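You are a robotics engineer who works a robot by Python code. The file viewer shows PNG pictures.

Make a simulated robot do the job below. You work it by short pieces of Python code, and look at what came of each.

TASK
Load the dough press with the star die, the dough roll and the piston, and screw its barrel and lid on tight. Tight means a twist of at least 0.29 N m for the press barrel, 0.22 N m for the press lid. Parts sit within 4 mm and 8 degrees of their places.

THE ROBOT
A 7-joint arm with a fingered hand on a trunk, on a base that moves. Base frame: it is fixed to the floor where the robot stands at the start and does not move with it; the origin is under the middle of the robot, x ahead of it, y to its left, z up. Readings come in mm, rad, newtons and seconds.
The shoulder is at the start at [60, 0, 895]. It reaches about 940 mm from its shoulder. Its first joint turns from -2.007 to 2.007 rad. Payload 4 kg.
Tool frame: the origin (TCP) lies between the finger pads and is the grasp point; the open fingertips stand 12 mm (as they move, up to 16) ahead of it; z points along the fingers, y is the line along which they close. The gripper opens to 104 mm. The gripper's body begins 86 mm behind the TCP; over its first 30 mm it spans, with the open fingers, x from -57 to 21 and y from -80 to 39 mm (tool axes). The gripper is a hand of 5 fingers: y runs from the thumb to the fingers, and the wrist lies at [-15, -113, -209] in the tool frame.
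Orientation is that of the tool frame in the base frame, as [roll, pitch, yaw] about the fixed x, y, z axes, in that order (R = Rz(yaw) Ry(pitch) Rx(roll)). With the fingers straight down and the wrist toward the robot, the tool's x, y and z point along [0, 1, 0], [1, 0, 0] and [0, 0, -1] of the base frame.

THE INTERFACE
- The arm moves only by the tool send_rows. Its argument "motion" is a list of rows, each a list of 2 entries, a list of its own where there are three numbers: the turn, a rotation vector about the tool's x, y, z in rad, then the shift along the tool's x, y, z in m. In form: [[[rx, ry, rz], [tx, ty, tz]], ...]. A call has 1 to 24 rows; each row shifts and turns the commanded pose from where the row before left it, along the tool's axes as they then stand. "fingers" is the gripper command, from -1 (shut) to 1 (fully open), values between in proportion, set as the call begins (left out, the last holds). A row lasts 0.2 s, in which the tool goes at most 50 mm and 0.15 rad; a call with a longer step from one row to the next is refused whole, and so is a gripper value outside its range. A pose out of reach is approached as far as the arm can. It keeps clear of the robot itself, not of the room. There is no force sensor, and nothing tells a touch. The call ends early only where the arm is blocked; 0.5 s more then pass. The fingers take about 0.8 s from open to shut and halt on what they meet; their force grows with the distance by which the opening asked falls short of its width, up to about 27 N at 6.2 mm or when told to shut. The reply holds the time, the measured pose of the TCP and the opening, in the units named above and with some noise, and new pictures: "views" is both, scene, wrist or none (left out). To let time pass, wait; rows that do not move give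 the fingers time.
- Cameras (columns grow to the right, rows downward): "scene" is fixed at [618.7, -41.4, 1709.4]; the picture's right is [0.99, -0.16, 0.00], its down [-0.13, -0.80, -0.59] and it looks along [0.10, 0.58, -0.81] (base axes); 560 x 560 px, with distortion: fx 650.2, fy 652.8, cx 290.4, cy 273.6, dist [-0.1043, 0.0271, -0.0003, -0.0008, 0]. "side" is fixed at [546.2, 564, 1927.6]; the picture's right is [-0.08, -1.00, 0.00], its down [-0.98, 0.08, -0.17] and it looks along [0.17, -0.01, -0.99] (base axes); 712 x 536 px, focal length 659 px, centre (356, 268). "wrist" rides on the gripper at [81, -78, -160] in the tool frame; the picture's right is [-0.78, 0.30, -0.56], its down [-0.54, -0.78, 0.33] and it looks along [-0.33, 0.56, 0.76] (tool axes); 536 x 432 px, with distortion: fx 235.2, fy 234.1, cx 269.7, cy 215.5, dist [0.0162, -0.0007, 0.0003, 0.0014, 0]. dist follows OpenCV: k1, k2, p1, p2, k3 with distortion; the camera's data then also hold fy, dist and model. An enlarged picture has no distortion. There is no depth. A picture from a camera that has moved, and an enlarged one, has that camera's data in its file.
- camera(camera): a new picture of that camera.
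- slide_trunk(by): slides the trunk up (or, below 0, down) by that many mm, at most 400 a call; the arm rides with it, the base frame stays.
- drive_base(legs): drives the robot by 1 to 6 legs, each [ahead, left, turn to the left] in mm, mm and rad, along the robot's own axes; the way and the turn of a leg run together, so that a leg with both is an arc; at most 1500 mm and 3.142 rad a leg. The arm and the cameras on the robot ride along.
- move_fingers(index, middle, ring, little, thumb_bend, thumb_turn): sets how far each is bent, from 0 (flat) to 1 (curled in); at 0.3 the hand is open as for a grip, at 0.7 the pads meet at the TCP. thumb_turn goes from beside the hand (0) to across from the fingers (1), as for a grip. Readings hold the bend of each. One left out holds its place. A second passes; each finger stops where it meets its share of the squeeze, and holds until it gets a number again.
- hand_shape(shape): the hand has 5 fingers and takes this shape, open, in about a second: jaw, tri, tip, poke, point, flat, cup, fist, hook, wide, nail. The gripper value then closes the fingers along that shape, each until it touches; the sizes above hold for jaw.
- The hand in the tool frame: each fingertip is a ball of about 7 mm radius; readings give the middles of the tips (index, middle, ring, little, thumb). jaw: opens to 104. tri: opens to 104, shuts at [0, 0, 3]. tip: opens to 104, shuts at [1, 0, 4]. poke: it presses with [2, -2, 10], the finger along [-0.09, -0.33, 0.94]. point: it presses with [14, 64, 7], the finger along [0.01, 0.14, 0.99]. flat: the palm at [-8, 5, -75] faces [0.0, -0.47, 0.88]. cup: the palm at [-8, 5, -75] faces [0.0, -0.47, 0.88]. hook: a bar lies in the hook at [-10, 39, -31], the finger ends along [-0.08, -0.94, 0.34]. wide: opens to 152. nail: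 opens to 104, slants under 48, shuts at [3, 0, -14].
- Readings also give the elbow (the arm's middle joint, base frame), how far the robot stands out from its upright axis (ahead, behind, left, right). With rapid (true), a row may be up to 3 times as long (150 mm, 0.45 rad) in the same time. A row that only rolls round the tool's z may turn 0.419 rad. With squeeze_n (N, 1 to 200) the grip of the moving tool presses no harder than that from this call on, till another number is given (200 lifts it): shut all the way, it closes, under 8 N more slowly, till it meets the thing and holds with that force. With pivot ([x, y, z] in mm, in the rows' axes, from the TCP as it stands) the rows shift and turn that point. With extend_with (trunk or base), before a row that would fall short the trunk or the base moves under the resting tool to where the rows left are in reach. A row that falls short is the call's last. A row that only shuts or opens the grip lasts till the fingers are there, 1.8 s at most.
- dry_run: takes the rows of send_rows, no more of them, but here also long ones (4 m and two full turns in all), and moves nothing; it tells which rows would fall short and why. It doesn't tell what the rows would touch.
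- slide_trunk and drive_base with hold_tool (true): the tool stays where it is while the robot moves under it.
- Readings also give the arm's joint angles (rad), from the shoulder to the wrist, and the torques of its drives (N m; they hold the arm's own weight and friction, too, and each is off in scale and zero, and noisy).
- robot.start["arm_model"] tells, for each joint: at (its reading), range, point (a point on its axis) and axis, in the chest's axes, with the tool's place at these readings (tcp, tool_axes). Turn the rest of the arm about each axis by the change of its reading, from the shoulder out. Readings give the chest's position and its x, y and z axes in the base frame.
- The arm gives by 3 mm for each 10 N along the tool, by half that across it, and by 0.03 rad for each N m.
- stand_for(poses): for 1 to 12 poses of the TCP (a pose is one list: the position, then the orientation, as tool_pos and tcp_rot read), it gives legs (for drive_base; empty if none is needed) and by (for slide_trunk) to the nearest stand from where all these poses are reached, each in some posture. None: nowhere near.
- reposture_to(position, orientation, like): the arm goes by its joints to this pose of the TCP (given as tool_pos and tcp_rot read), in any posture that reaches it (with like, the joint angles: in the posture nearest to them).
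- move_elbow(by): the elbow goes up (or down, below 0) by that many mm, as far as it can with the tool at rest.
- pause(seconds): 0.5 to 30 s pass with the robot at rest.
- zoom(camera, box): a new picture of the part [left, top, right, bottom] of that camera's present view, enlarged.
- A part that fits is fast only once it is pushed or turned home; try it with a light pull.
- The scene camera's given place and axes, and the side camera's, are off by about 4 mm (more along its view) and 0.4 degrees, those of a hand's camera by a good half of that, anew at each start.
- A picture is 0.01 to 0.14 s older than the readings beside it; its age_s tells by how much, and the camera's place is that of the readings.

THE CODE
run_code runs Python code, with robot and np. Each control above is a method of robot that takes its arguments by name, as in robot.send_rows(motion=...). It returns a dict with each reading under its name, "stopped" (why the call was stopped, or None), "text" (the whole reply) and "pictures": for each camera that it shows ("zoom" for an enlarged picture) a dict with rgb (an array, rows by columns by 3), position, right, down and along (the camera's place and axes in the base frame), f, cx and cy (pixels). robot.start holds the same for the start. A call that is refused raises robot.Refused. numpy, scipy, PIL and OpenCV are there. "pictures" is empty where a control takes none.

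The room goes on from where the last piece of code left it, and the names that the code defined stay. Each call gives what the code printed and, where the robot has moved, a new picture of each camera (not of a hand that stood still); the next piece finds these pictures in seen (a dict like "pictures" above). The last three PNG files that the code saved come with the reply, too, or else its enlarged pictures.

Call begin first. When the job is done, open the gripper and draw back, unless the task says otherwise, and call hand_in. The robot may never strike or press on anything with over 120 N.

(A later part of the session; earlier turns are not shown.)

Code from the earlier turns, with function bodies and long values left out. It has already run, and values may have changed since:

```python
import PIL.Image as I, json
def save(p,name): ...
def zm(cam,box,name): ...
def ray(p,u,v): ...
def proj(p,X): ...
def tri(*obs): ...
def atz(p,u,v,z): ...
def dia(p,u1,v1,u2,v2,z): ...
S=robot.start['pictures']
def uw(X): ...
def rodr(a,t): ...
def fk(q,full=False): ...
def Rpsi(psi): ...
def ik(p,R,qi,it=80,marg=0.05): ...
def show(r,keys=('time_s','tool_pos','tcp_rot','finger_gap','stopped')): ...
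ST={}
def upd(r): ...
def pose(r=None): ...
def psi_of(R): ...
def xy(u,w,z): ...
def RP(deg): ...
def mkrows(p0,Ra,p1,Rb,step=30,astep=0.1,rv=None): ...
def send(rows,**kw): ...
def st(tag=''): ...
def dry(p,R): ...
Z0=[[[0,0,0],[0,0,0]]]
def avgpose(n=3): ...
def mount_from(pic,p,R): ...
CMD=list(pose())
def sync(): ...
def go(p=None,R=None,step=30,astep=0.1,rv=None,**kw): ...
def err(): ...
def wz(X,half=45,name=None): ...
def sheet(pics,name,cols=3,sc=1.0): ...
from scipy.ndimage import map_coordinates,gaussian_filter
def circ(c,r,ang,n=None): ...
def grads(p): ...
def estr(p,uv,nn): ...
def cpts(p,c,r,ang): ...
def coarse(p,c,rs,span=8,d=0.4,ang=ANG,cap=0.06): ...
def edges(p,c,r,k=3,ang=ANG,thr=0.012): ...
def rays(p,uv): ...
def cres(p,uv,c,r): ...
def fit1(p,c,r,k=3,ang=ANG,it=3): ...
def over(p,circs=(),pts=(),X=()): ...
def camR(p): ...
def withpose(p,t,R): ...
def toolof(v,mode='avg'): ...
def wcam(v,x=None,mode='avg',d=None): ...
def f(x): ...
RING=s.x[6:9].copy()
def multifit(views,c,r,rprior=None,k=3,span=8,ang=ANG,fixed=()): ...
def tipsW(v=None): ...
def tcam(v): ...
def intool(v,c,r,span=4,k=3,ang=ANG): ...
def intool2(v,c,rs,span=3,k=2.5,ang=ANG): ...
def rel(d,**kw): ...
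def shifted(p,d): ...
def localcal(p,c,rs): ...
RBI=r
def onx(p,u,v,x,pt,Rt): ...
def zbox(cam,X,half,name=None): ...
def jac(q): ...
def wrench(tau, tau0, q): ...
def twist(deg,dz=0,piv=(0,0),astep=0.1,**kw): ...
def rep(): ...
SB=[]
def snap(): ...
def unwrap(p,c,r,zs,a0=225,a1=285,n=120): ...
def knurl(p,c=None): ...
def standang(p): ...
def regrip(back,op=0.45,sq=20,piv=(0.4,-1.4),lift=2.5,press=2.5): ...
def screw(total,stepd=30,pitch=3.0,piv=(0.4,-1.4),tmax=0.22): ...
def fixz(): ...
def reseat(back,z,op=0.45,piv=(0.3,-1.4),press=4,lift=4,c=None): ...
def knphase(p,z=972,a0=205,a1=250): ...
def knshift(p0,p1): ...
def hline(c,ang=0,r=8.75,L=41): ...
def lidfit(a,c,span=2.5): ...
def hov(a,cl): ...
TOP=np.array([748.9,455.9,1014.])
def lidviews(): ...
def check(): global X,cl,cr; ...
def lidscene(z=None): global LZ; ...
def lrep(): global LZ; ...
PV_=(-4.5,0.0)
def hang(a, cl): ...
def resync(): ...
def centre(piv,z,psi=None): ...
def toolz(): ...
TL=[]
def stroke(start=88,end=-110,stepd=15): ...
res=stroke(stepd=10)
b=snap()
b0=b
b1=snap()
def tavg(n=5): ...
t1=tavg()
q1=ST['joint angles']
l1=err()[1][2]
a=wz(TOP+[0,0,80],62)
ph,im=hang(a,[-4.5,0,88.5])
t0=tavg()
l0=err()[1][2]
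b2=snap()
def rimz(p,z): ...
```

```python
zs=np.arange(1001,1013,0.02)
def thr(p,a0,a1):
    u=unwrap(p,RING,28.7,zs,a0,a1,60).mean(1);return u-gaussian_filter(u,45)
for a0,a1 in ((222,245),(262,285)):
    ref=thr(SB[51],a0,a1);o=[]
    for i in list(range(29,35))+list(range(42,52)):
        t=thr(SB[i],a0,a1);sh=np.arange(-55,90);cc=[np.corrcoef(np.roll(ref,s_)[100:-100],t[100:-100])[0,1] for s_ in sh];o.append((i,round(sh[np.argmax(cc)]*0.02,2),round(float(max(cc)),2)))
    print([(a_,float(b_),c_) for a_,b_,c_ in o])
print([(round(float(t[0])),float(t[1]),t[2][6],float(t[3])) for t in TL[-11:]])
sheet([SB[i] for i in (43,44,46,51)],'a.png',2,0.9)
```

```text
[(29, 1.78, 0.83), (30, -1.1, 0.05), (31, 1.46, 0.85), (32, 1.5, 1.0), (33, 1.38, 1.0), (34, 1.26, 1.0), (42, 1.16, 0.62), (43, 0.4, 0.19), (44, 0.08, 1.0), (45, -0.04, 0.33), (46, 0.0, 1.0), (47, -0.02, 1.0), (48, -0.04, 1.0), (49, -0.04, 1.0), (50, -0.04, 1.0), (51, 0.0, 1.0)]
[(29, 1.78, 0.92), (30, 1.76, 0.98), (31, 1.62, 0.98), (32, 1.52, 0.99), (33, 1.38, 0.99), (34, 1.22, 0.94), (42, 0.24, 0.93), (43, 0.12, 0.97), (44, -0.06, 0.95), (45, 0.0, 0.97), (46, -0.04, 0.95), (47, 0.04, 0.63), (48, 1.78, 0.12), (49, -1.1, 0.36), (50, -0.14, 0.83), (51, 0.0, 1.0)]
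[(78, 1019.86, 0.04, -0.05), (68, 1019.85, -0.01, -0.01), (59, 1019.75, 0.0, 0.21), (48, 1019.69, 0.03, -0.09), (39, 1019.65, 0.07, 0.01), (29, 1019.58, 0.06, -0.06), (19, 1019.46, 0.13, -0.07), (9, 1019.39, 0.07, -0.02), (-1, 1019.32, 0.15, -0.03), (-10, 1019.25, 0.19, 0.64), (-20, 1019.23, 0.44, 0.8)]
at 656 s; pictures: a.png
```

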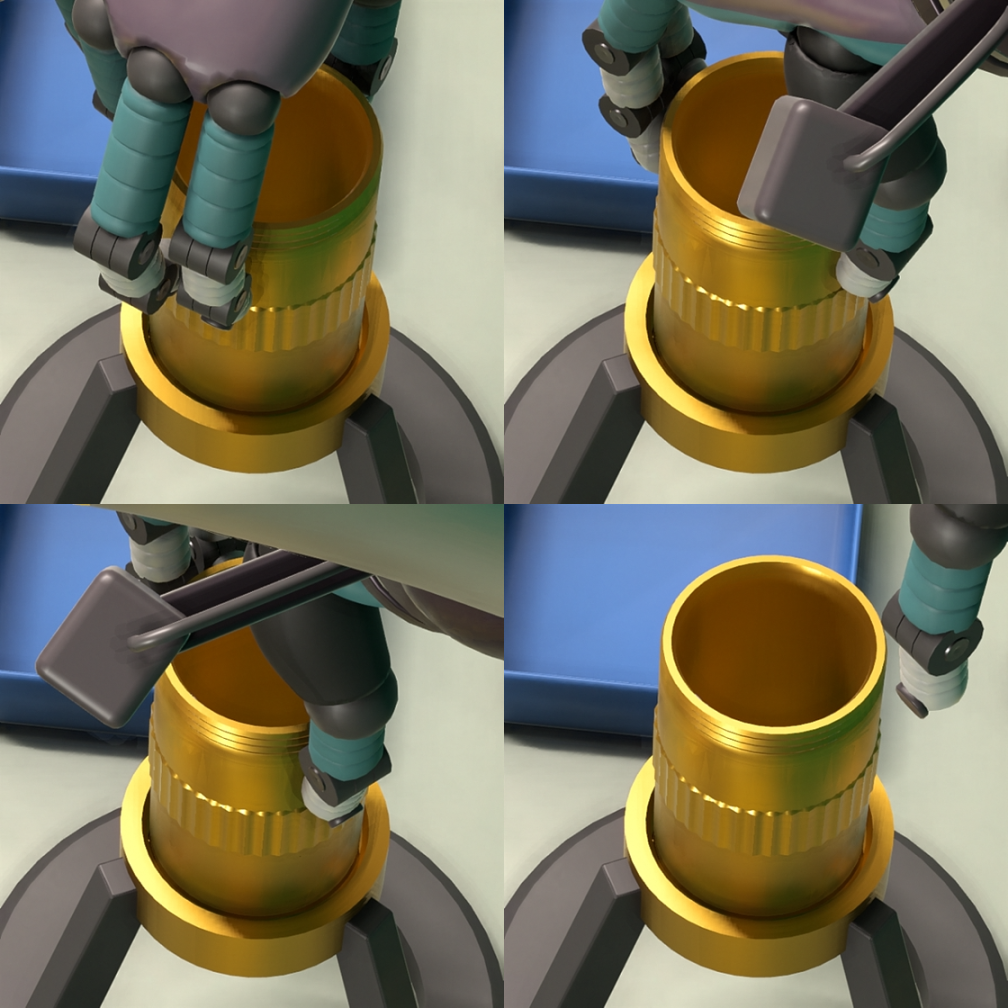

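```python
twist(-18,0,PV_)
PV2=(-4.0,0.0)
print(centre(PV2,toolz()-0.5,-8),centre(PV2,toolz()-0.5,-8))
send(Z0*4,fingers=0.0,squeeze_n=8)
twist(5,0,PV2);t0=tavg();l0=err()[1][2];print(t0,l0,ST['fingertips'])
for dg in (8,4,3,3,3):
    twist(dg,0,PV2);t1=tavg(3);lrep();w_=wrench(t1,t0,ST['joint angles']);b=snap()
    print('    wrench',w_,'by lag %.2f'%(np.radians(err()[1][2]-l0)/0.03),'stand',standang(b),'barrel',knshift(b0,b))
    if w_[5]>0.55 or t1[6]>0.6 or abs(standang(b))>1:break
a=wz(TOP+[0,0,80],62);ph,im=hang(a,[-4.0,0,88.5]);print(ph);I.fromarray(im).save('b.png');save(b,'a.png')
```

```text
[-1.7 -1.6 -1.3] [-0.7  0.4  0.2]
[ -0.898 -16.852   6.006  -4.116  -0.4    -0.518   0.004] 0.12 [[8.3, 31.8, 3.7], [-8.9, 32.8, 3.7], [-25.1, -7.1, -54.7], [-35.8, -8.1, -62.0], [0.6, -34.3, 3.0]]
psi -21.3 lid [ 748.99  455.8  1019.14] 30.86 z 1109.8 [-0.4 -0.1  1.1] [ 0.15  0.22 -0.3 ] [-0.77, -17.09, 5.72, -3.91, -0.31, -0.56, -0.02] 51.5 elb [ 482.5  418.8 1560.2]
    wrench [-0.56 -0.52  0.63 -0.14  0.06  0.02] by lag -0.24 stand -0.1 barrel 0.4
psi -24.7 lid [ 748.99  455.8  1019.16] 30.87 z 1109.2 [-0.7  1.   0.5] [0.21 0.32 0.26] [-0.22, -16.81, 6.27, -4.38, -0.18, -0.6, 0.05] 52.4 elb [ 489.7  423.7 1555.9]
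    wrench [-0.99 -0.27 -1.51  0.17  0.1   0.03] by lag 0.08 stand -0.1 barrel 0.4
psi -27.5 lid [ 748.99  455.8  1019.16] 30.88 z 1108.9 [-1.3  0.1  0.2] [0.33 0.25 0.45] [-0.06, -17.54, 5.64, -4.59, -0.07, -0.92, 0.19] 51.5 elb [ 488.   428.2 1557.6]
    wrench [-1.44  0.57 -0.91  0.28 -0.09  0.37] by lag 0.19 stand -0.1 barrel 0.8
psi -30.2 lid [ 748.98  455.8  1019.13] 30.88 z 1109.0 [-1.4  0.4  0.3] [0.28 0.14 0.76] [0.05, -18.25, 5.78, -3.8, 0.07, -0.82, 0.24] 51.4 elb [ 488.3  429.5 1557.1]
    wrench [-1.86 -0.72 -3.18  0.21  0.17  0.28] by lag 0.37 stand -0.1 barrel 1.0
psi -32.9 lid [ 748.98  455.8  1019.11] 30.87 z 1109.9 [-0.3 -0.1  1.2] [0.38 0.27 1.07] [0.31, -17.68, 4.81, -3.17, 0.69, -1.14, 0.35] 51.9 elb [ 491.3  434.1 1554.9]
    wrench [-4.77 -0.9  -3.31  0.48  0.23  0.41] by lag 0.55 stand -0.1 barrel 1.4000000000000001
30.0
at 677 s; pictures: scene, wrist, side, b.png, a.png
```

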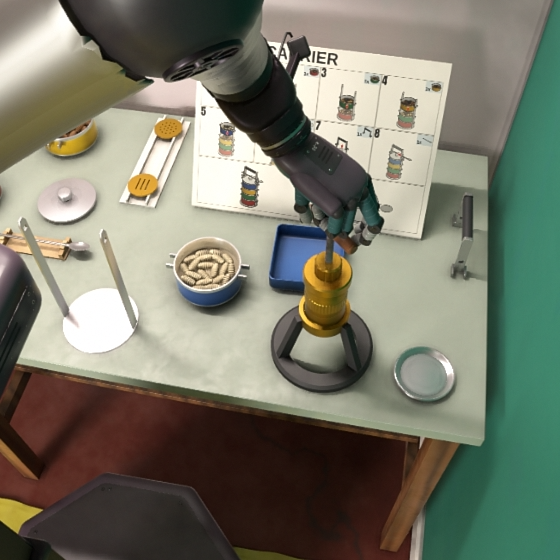

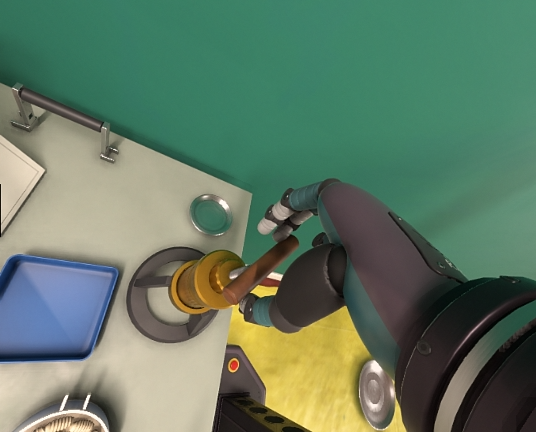

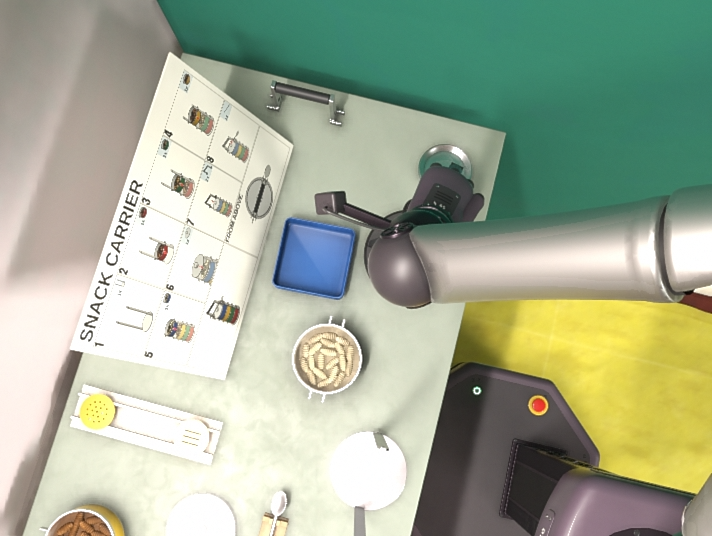

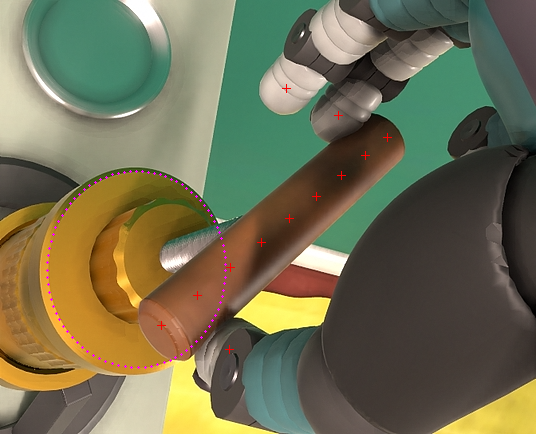

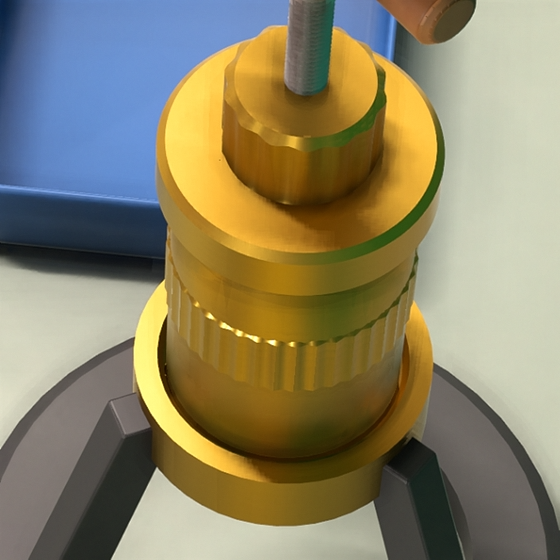

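```python
twist(-12,0,PV2);send(Z0*4,fingers=1,squeeze_n=200)
resync();go(CMD[0]+[0,0,80],step=12)
go(xy(520,470,1290),20,step=25);st()
upd(robot.hand_shape(shape='jaw'));upd(robot.pause(seconds=3))
b,p,r_=lidscene();print('lid',p);b2=snap();print('stand',standang(b2),'barrel',knshift(b0,b2),knurl(b2))
fs=robot.camera(camera='scene')['pictures']['scene'];fd=robot.camera(camera='side')['pictures']['side']
sheet([S['scene'],fs,S['side'],fd],'a.png',2)
zbox('scene',RING+[0,0,50],95,'b');print(ST['finger_gap'])
```

```text
!! time_s: 688.1
tool_pos: [687.1, 353.9, 1246.8]
tcp_rot: [-3.141, -0.002, 1.603]
finger_gap: 98.3
shape: tri
bend: [0.3, 0.3, 0.95, 0.96, 0.34, 0.97]
fingertips: [[8.6, 59.4, 2.7], [-8.3, 59.1, 3.9], [-25.1, -7.1, -54.7], [-35.8, -8.1, -62.0], [0.1, -60.1, 1.1]]
joint angles: [1.979, 0.038, 0.833, 2.314, 2.733, -0.171, -2.691]
joint torques: [-0.84, -5.08, 0.91, -7.91, 0.14, 0.41, 0.02]
elbow: [323.5, 300.4, 1699.4]
out of reach, approached as far as the arm can: row 6 (row 6: joint 1 at its end (1 is at the shoulder); short by 6.0 mm and 0.017 rad)
joints allow a turn about the tool's z of: [0.0, 0.0]
trunk travel left (down, up): [-928.0, 62.0]
robot x, y, heading: [295.1, 254.1, 1.256]
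stands out: [276.0, 276.0, 277.0, 418.0]
chest position: [295.9, 253.2, 1350.0]
chest axes: [[0.3081, 0.9513, -0.0001], [-0.9513, 0.3081, 0.0], [0.0, 0.0001, 1.0]]
 t 688.1 p [ 687.1  353.9 1246.8] uw [535.9 557. ] psi 1.8 tilt [-0.04  0.11] gap 98.3 elb [ 209.1  388.8 1699.4] q [ 1.98  0.04  0.83  2.31  2.73 -0.17 -2.69]
lid [ 748.99  455.8  1019.11]
stand -0.1 barrel 1.5 (np.float64(978.1), np.float64(981.1))
98.5
at 692 s; pictures: scene, wrist, side, a.png, b.png
```

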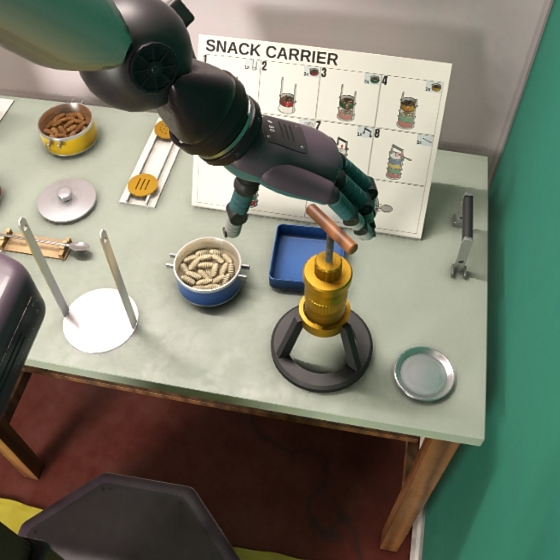

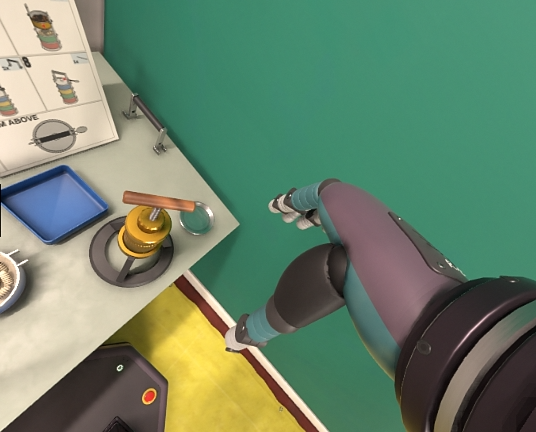

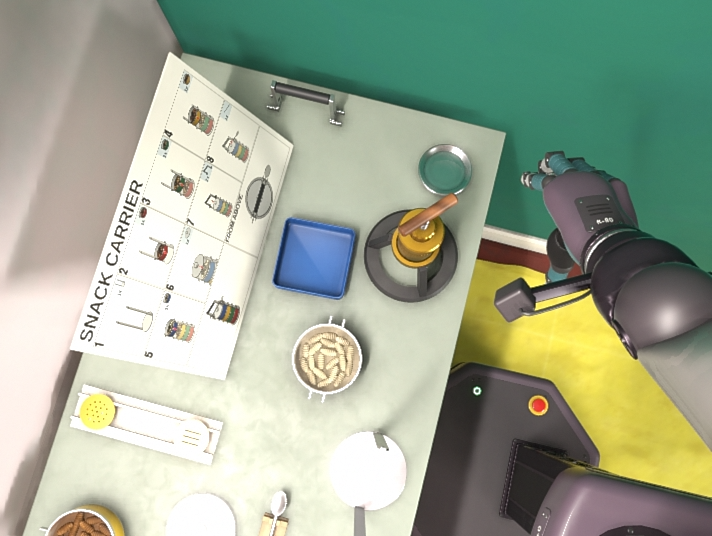

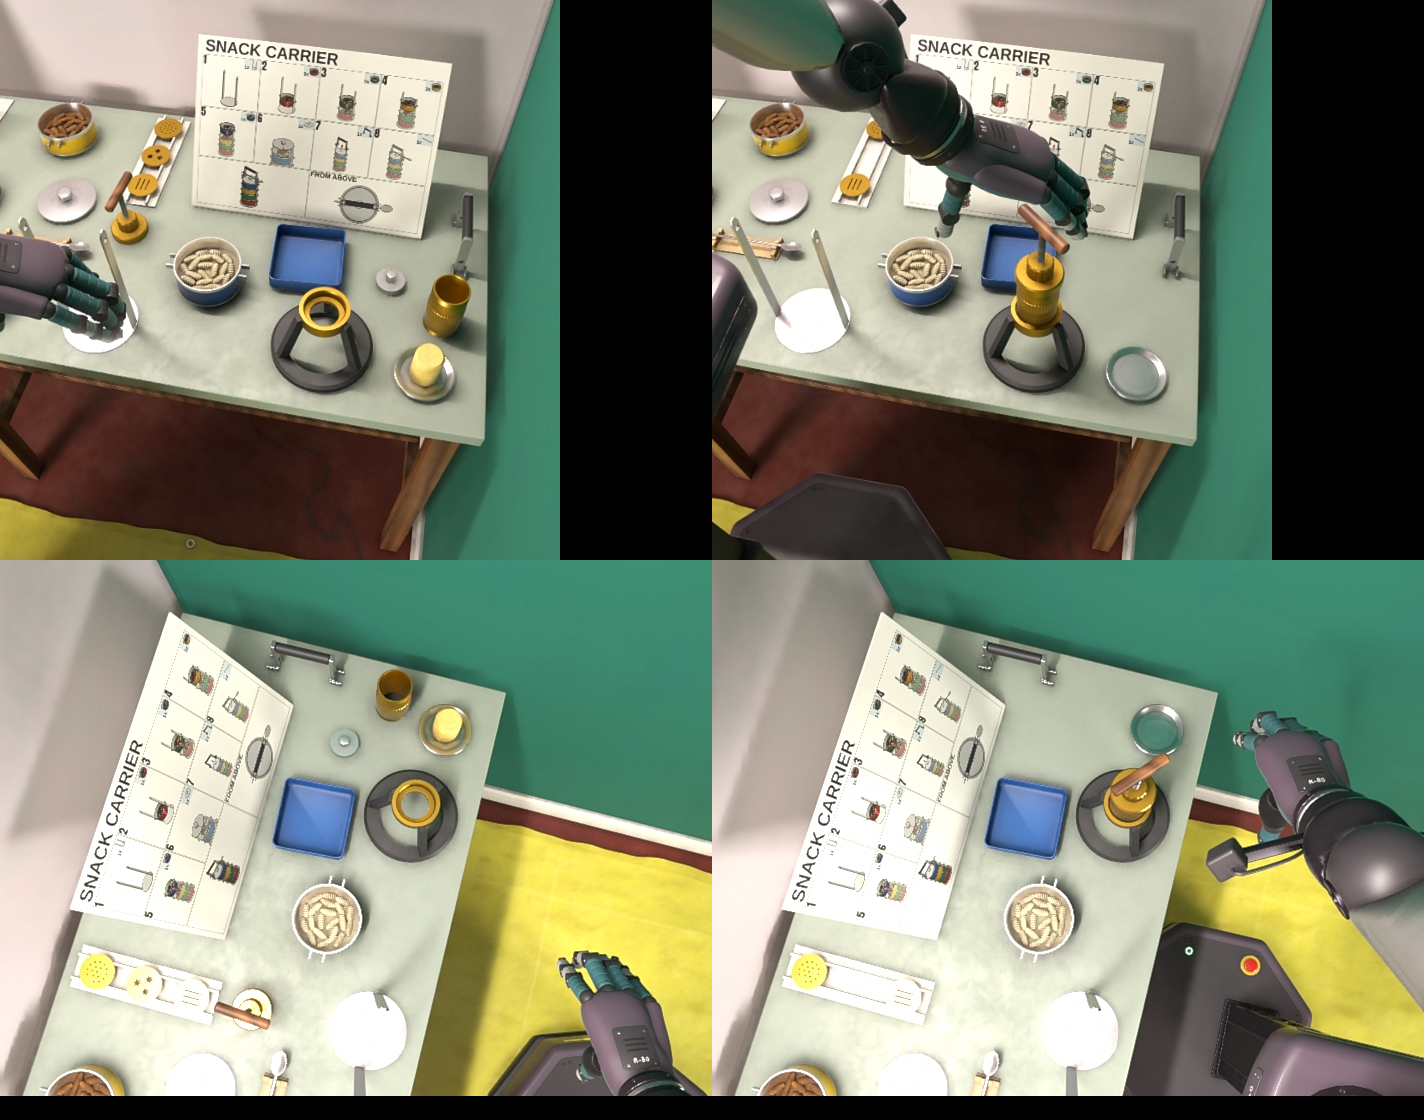

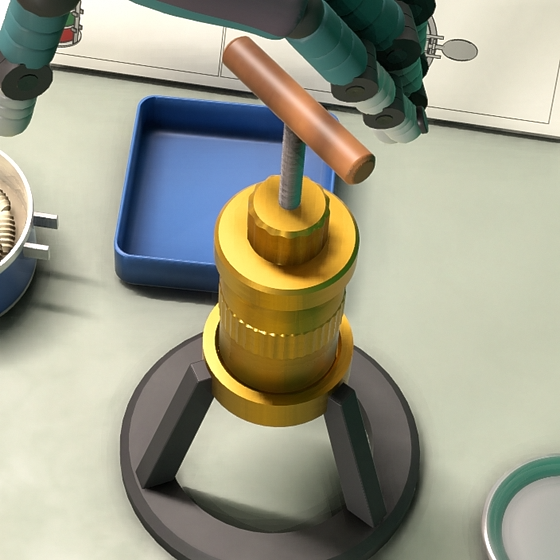

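Request:
hand_in()

```text
Handed in.
```

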